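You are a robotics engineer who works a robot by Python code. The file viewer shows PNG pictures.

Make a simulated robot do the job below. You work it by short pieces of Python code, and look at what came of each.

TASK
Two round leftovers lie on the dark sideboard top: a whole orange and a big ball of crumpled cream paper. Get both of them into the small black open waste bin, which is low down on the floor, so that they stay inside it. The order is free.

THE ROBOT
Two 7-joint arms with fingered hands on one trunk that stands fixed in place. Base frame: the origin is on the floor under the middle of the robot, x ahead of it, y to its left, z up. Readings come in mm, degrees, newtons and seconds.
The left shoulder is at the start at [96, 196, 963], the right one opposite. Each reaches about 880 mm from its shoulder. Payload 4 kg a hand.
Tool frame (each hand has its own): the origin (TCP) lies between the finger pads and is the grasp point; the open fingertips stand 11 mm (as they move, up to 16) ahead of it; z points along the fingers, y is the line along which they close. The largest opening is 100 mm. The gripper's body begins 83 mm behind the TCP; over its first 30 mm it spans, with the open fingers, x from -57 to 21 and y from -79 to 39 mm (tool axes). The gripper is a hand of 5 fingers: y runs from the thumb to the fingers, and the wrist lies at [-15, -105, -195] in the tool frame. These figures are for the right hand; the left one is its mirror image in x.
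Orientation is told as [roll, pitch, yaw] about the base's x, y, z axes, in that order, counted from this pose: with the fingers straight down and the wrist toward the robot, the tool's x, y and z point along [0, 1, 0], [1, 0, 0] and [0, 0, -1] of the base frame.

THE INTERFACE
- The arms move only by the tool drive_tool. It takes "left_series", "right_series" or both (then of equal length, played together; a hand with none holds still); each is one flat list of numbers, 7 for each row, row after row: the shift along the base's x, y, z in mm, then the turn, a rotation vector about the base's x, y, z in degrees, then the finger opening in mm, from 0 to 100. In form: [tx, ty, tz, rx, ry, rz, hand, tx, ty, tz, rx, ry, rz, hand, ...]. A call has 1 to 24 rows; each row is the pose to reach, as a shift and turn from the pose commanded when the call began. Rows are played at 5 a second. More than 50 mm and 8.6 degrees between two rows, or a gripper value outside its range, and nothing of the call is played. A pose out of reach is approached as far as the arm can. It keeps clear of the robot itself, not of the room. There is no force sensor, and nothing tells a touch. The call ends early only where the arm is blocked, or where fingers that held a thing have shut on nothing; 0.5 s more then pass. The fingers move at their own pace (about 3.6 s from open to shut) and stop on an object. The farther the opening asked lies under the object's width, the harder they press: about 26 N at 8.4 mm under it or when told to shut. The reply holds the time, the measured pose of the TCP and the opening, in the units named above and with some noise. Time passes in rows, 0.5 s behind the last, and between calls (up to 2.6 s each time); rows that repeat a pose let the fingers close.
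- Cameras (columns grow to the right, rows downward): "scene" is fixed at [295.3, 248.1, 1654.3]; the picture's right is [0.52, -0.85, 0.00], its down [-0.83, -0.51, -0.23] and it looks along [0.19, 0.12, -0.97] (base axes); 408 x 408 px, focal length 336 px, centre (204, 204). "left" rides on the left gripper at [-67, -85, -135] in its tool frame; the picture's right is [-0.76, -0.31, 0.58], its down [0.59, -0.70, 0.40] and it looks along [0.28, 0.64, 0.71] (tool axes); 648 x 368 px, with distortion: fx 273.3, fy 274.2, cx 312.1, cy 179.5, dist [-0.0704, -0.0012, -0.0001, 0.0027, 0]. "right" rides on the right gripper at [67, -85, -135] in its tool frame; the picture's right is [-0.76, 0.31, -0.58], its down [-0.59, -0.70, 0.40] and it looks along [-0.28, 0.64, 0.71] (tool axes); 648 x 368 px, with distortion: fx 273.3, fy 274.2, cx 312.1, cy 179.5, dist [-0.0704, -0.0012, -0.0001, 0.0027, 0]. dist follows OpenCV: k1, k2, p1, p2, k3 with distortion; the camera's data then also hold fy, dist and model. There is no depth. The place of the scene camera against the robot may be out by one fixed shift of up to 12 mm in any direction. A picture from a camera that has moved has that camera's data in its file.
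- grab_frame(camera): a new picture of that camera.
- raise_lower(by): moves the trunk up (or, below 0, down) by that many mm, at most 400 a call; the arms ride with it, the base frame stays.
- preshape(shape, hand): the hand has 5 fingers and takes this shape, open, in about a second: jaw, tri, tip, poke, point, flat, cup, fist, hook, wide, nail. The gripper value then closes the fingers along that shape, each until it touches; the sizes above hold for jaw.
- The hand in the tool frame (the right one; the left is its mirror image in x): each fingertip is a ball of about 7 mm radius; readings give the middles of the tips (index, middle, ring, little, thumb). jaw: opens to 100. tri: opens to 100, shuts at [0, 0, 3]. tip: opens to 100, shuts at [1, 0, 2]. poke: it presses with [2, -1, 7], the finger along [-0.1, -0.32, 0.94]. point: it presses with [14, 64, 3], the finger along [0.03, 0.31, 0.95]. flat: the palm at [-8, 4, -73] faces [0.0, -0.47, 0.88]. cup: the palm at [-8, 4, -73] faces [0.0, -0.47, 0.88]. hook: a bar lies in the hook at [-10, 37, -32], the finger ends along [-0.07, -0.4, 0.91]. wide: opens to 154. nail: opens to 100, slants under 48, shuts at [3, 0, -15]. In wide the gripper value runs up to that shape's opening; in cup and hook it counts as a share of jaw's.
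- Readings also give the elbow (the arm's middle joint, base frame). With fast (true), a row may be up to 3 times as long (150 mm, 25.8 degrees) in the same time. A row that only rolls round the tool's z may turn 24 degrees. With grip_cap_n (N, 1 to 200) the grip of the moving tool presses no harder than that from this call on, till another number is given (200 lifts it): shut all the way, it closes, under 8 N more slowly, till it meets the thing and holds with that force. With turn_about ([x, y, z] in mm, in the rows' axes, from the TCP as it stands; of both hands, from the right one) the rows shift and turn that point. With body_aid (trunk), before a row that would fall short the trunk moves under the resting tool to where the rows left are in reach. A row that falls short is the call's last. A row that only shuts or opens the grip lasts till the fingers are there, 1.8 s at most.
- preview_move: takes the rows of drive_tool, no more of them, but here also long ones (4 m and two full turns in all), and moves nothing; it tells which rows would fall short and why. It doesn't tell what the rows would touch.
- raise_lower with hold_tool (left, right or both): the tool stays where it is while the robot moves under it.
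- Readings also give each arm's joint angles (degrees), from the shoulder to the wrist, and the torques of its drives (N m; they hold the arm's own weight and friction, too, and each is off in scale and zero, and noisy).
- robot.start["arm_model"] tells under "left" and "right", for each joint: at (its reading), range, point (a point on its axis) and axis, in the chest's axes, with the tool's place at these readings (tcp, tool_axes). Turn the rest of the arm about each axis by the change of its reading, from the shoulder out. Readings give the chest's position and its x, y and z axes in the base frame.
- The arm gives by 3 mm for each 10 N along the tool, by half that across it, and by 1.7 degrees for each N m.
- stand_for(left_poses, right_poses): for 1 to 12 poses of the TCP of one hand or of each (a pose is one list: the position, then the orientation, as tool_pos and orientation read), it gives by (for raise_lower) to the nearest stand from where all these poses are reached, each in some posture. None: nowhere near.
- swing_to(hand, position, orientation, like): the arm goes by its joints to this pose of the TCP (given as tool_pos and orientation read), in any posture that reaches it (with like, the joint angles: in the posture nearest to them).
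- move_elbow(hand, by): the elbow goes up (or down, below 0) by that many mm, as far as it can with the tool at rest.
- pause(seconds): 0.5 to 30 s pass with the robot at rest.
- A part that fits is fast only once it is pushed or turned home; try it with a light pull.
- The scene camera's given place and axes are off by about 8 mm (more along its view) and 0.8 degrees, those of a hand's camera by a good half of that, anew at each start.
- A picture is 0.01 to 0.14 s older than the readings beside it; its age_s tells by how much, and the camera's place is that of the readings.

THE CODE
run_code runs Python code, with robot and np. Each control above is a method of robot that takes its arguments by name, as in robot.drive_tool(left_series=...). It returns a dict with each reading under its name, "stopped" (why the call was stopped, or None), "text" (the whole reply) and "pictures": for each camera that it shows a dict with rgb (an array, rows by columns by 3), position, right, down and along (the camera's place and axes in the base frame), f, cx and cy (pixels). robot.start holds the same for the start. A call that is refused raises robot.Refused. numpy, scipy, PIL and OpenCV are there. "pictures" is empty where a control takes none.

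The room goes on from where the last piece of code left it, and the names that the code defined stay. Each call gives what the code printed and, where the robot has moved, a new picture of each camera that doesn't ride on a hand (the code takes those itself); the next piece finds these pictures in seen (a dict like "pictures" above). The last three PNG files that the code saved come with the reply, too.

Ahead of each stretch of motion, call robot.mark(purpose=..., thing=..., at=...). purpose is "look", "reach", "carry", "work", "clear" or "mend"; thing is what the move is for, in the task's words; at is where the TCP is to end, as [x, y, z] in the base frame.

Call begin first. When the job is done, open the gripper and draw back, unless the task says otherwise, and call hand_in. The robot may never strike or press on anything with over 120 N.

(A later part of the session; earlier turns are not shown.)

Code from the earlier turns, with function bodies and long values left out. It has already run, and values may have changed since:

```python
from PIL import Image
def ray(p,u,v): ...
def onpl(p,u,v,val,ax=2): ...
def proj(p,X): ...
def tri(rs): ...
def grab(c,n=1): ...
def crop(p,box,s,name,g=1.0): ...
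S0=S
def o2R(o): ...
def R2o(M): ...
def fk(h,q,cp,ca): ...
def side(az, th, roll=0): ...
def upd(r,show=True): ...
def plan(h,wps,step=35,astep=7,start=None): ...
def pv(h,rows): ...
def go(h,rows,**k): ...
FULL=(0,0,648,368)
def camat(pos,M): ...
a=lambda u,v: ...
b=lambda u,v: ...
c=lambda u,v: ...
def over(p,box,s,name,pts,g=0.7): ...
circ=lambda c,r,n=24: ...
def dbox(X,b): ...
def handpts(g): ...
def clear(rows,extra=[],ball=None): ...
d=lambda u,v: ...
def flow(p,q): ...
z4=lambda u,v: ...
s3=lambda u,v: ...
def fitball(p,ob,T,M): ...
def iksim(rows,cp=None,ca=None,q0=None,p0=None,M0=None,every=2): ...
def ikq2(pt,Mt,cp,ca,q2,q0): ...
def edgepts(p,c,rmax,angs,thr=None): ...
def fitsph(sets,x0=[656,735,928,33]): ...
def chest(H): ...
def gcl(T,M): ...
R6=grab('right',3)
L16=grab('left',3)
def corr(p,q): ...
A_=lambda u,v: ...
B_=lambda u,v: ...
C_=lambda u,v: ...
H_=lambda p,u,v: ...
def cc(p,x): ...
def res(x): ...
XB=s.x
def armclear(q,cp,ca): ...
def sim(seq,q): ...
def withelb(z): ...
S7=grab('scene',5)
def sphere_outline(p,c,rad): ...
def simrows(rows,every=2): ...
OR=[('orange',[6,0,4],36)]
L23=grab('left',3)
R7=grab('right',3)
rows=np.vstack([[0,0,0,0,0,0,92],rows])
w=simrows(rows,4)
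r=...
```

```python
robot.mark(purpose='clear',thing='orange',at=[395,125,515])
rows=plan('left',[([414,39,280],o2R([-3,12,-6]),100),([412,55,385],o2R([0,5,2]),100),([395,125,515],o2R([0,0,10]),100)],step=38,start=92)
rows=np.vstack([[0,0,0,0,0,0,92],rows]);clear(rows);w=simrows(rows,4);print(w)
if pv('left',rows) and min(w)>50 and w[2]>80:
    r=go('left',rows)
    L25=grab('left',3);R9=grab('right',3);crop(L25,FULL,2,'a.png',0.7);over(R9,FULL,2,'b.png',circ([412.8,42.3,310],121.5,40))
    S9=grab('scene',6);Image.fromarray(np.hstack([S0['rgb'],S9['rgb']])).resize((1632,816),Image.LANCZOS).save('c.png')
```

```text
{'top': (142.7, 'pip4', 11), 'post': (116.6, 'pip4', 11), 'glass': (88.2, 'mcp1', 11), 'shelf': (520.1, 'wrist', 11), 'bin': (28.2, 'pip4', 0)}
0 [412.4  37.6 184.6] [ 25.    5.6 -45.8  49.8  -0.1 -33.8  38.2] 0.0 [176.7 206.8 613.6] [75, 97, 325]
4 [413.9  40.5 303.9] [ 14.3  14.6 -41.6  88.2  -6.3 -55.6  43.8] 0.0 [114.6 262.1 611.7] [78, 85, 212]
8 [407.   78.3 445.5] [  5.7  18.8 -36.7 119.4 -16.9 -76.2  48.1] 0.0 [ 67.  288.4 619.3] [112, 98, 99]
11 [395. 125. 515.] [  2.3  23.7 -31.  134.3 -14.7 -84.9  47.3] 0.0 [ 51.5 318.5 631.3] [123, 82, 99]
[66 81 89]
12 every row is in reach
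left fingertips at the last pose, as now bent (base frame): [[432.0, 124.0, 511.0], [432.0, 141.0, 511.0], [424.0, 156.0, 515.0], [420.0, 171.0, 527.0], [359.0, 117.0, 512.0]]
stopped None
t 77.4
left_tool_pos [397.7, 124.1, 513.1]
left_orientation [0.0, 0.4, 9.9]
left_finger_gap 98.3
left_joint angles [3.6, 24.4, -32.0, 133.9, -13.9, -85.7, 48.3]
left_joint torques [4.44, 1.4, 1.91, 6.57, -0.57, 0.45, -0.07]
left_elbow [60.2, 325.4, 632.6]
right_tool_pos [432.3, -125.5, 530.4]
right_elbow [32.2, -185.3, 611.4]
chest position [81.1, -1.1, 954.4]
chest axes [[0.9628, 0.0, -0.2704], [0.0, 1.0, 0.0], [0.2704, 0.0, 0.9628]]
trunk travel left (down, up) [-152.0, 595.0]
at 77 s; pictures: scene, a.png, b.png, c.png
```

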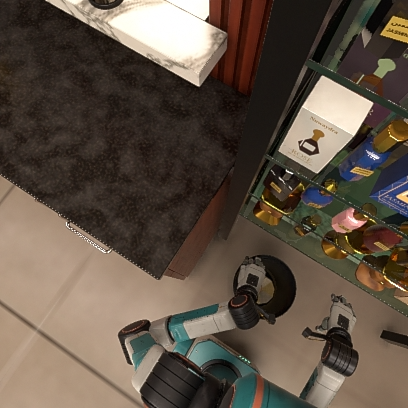

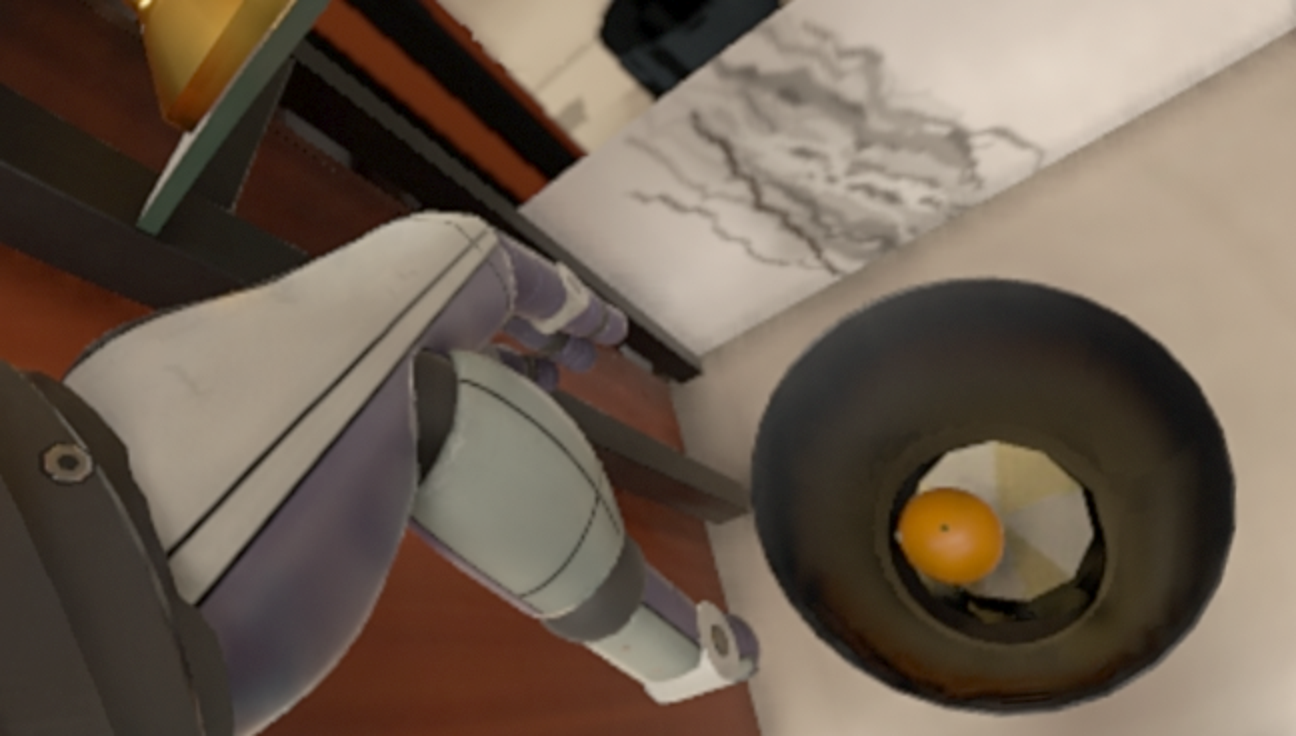

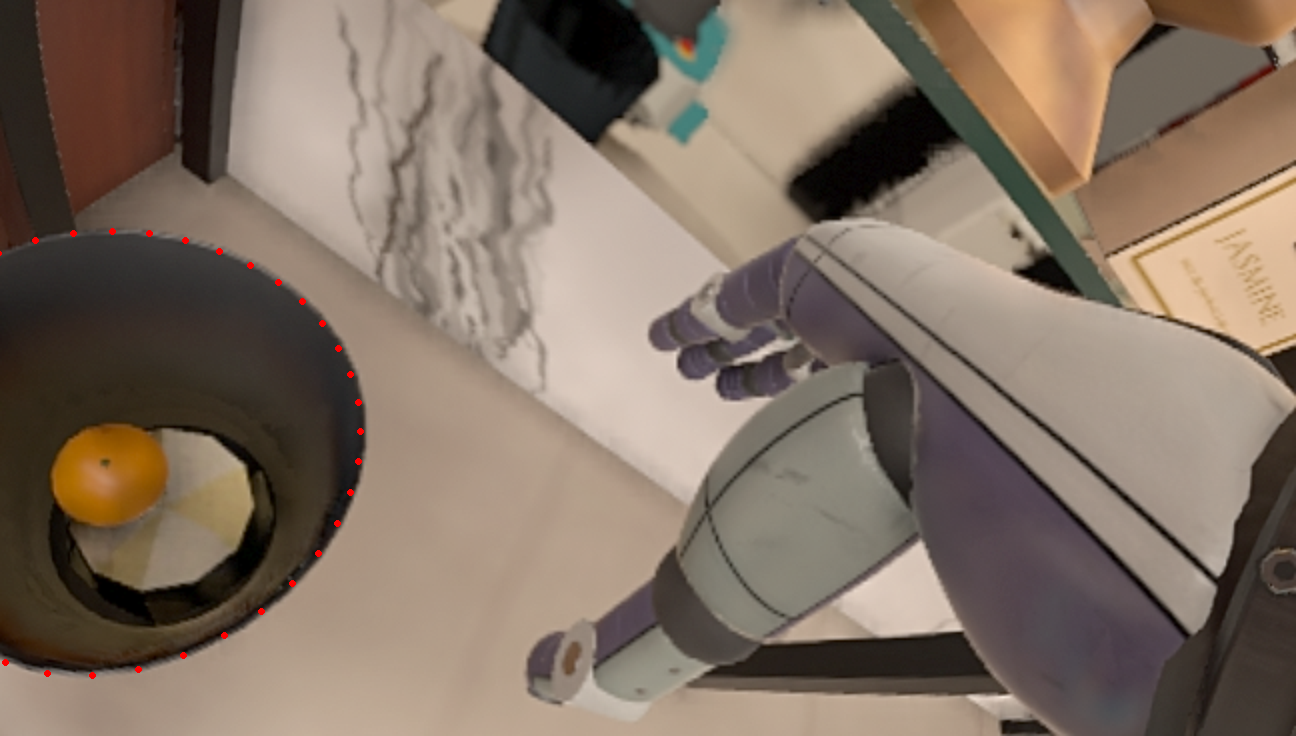

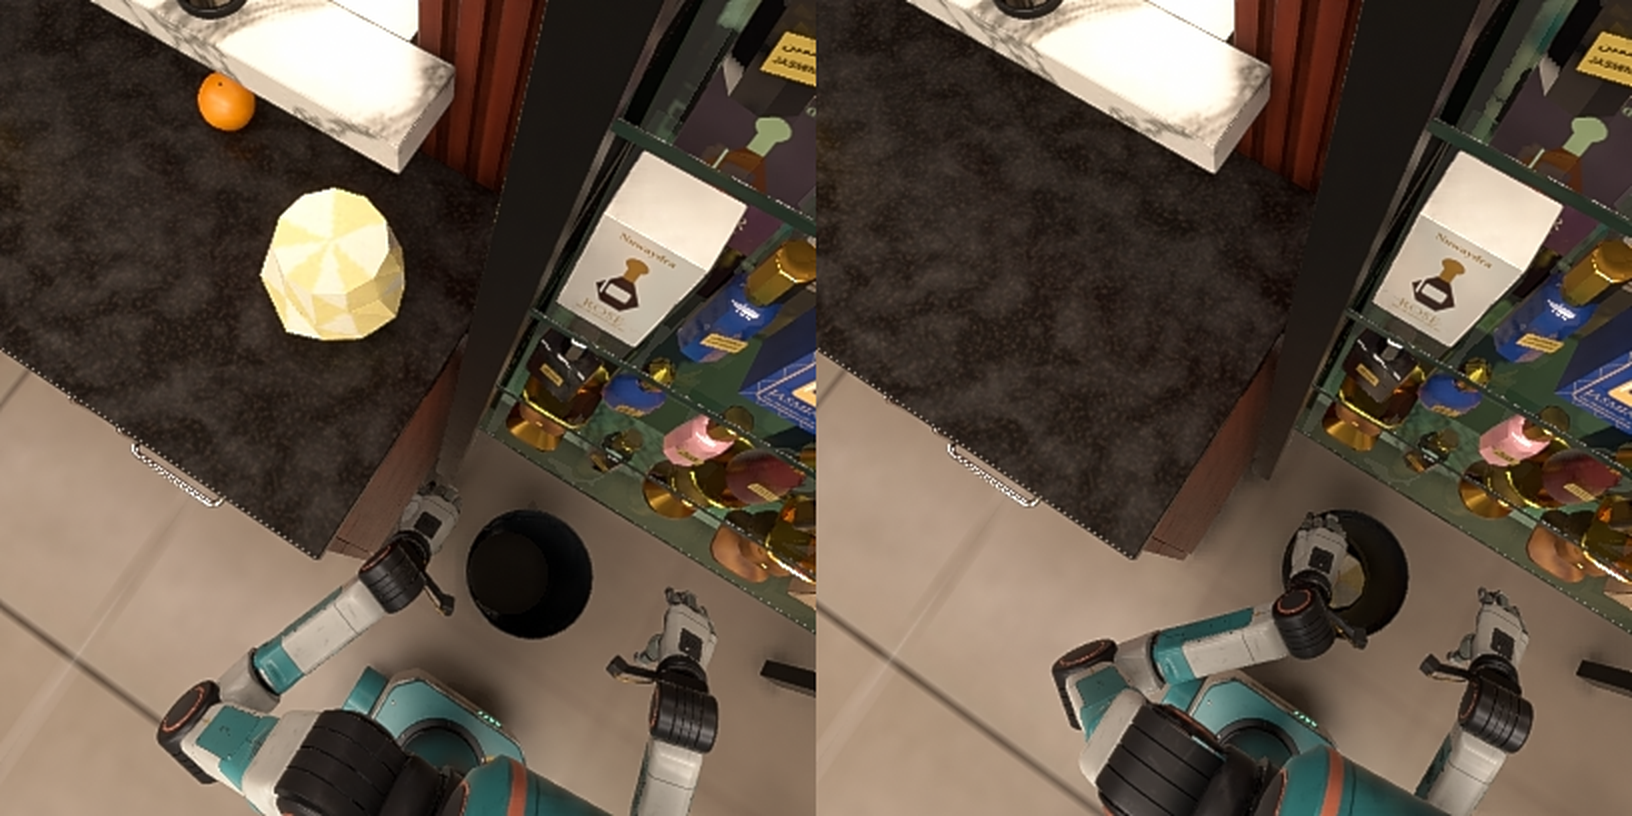

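Request:
hand_in()

```text
Handed in.
```

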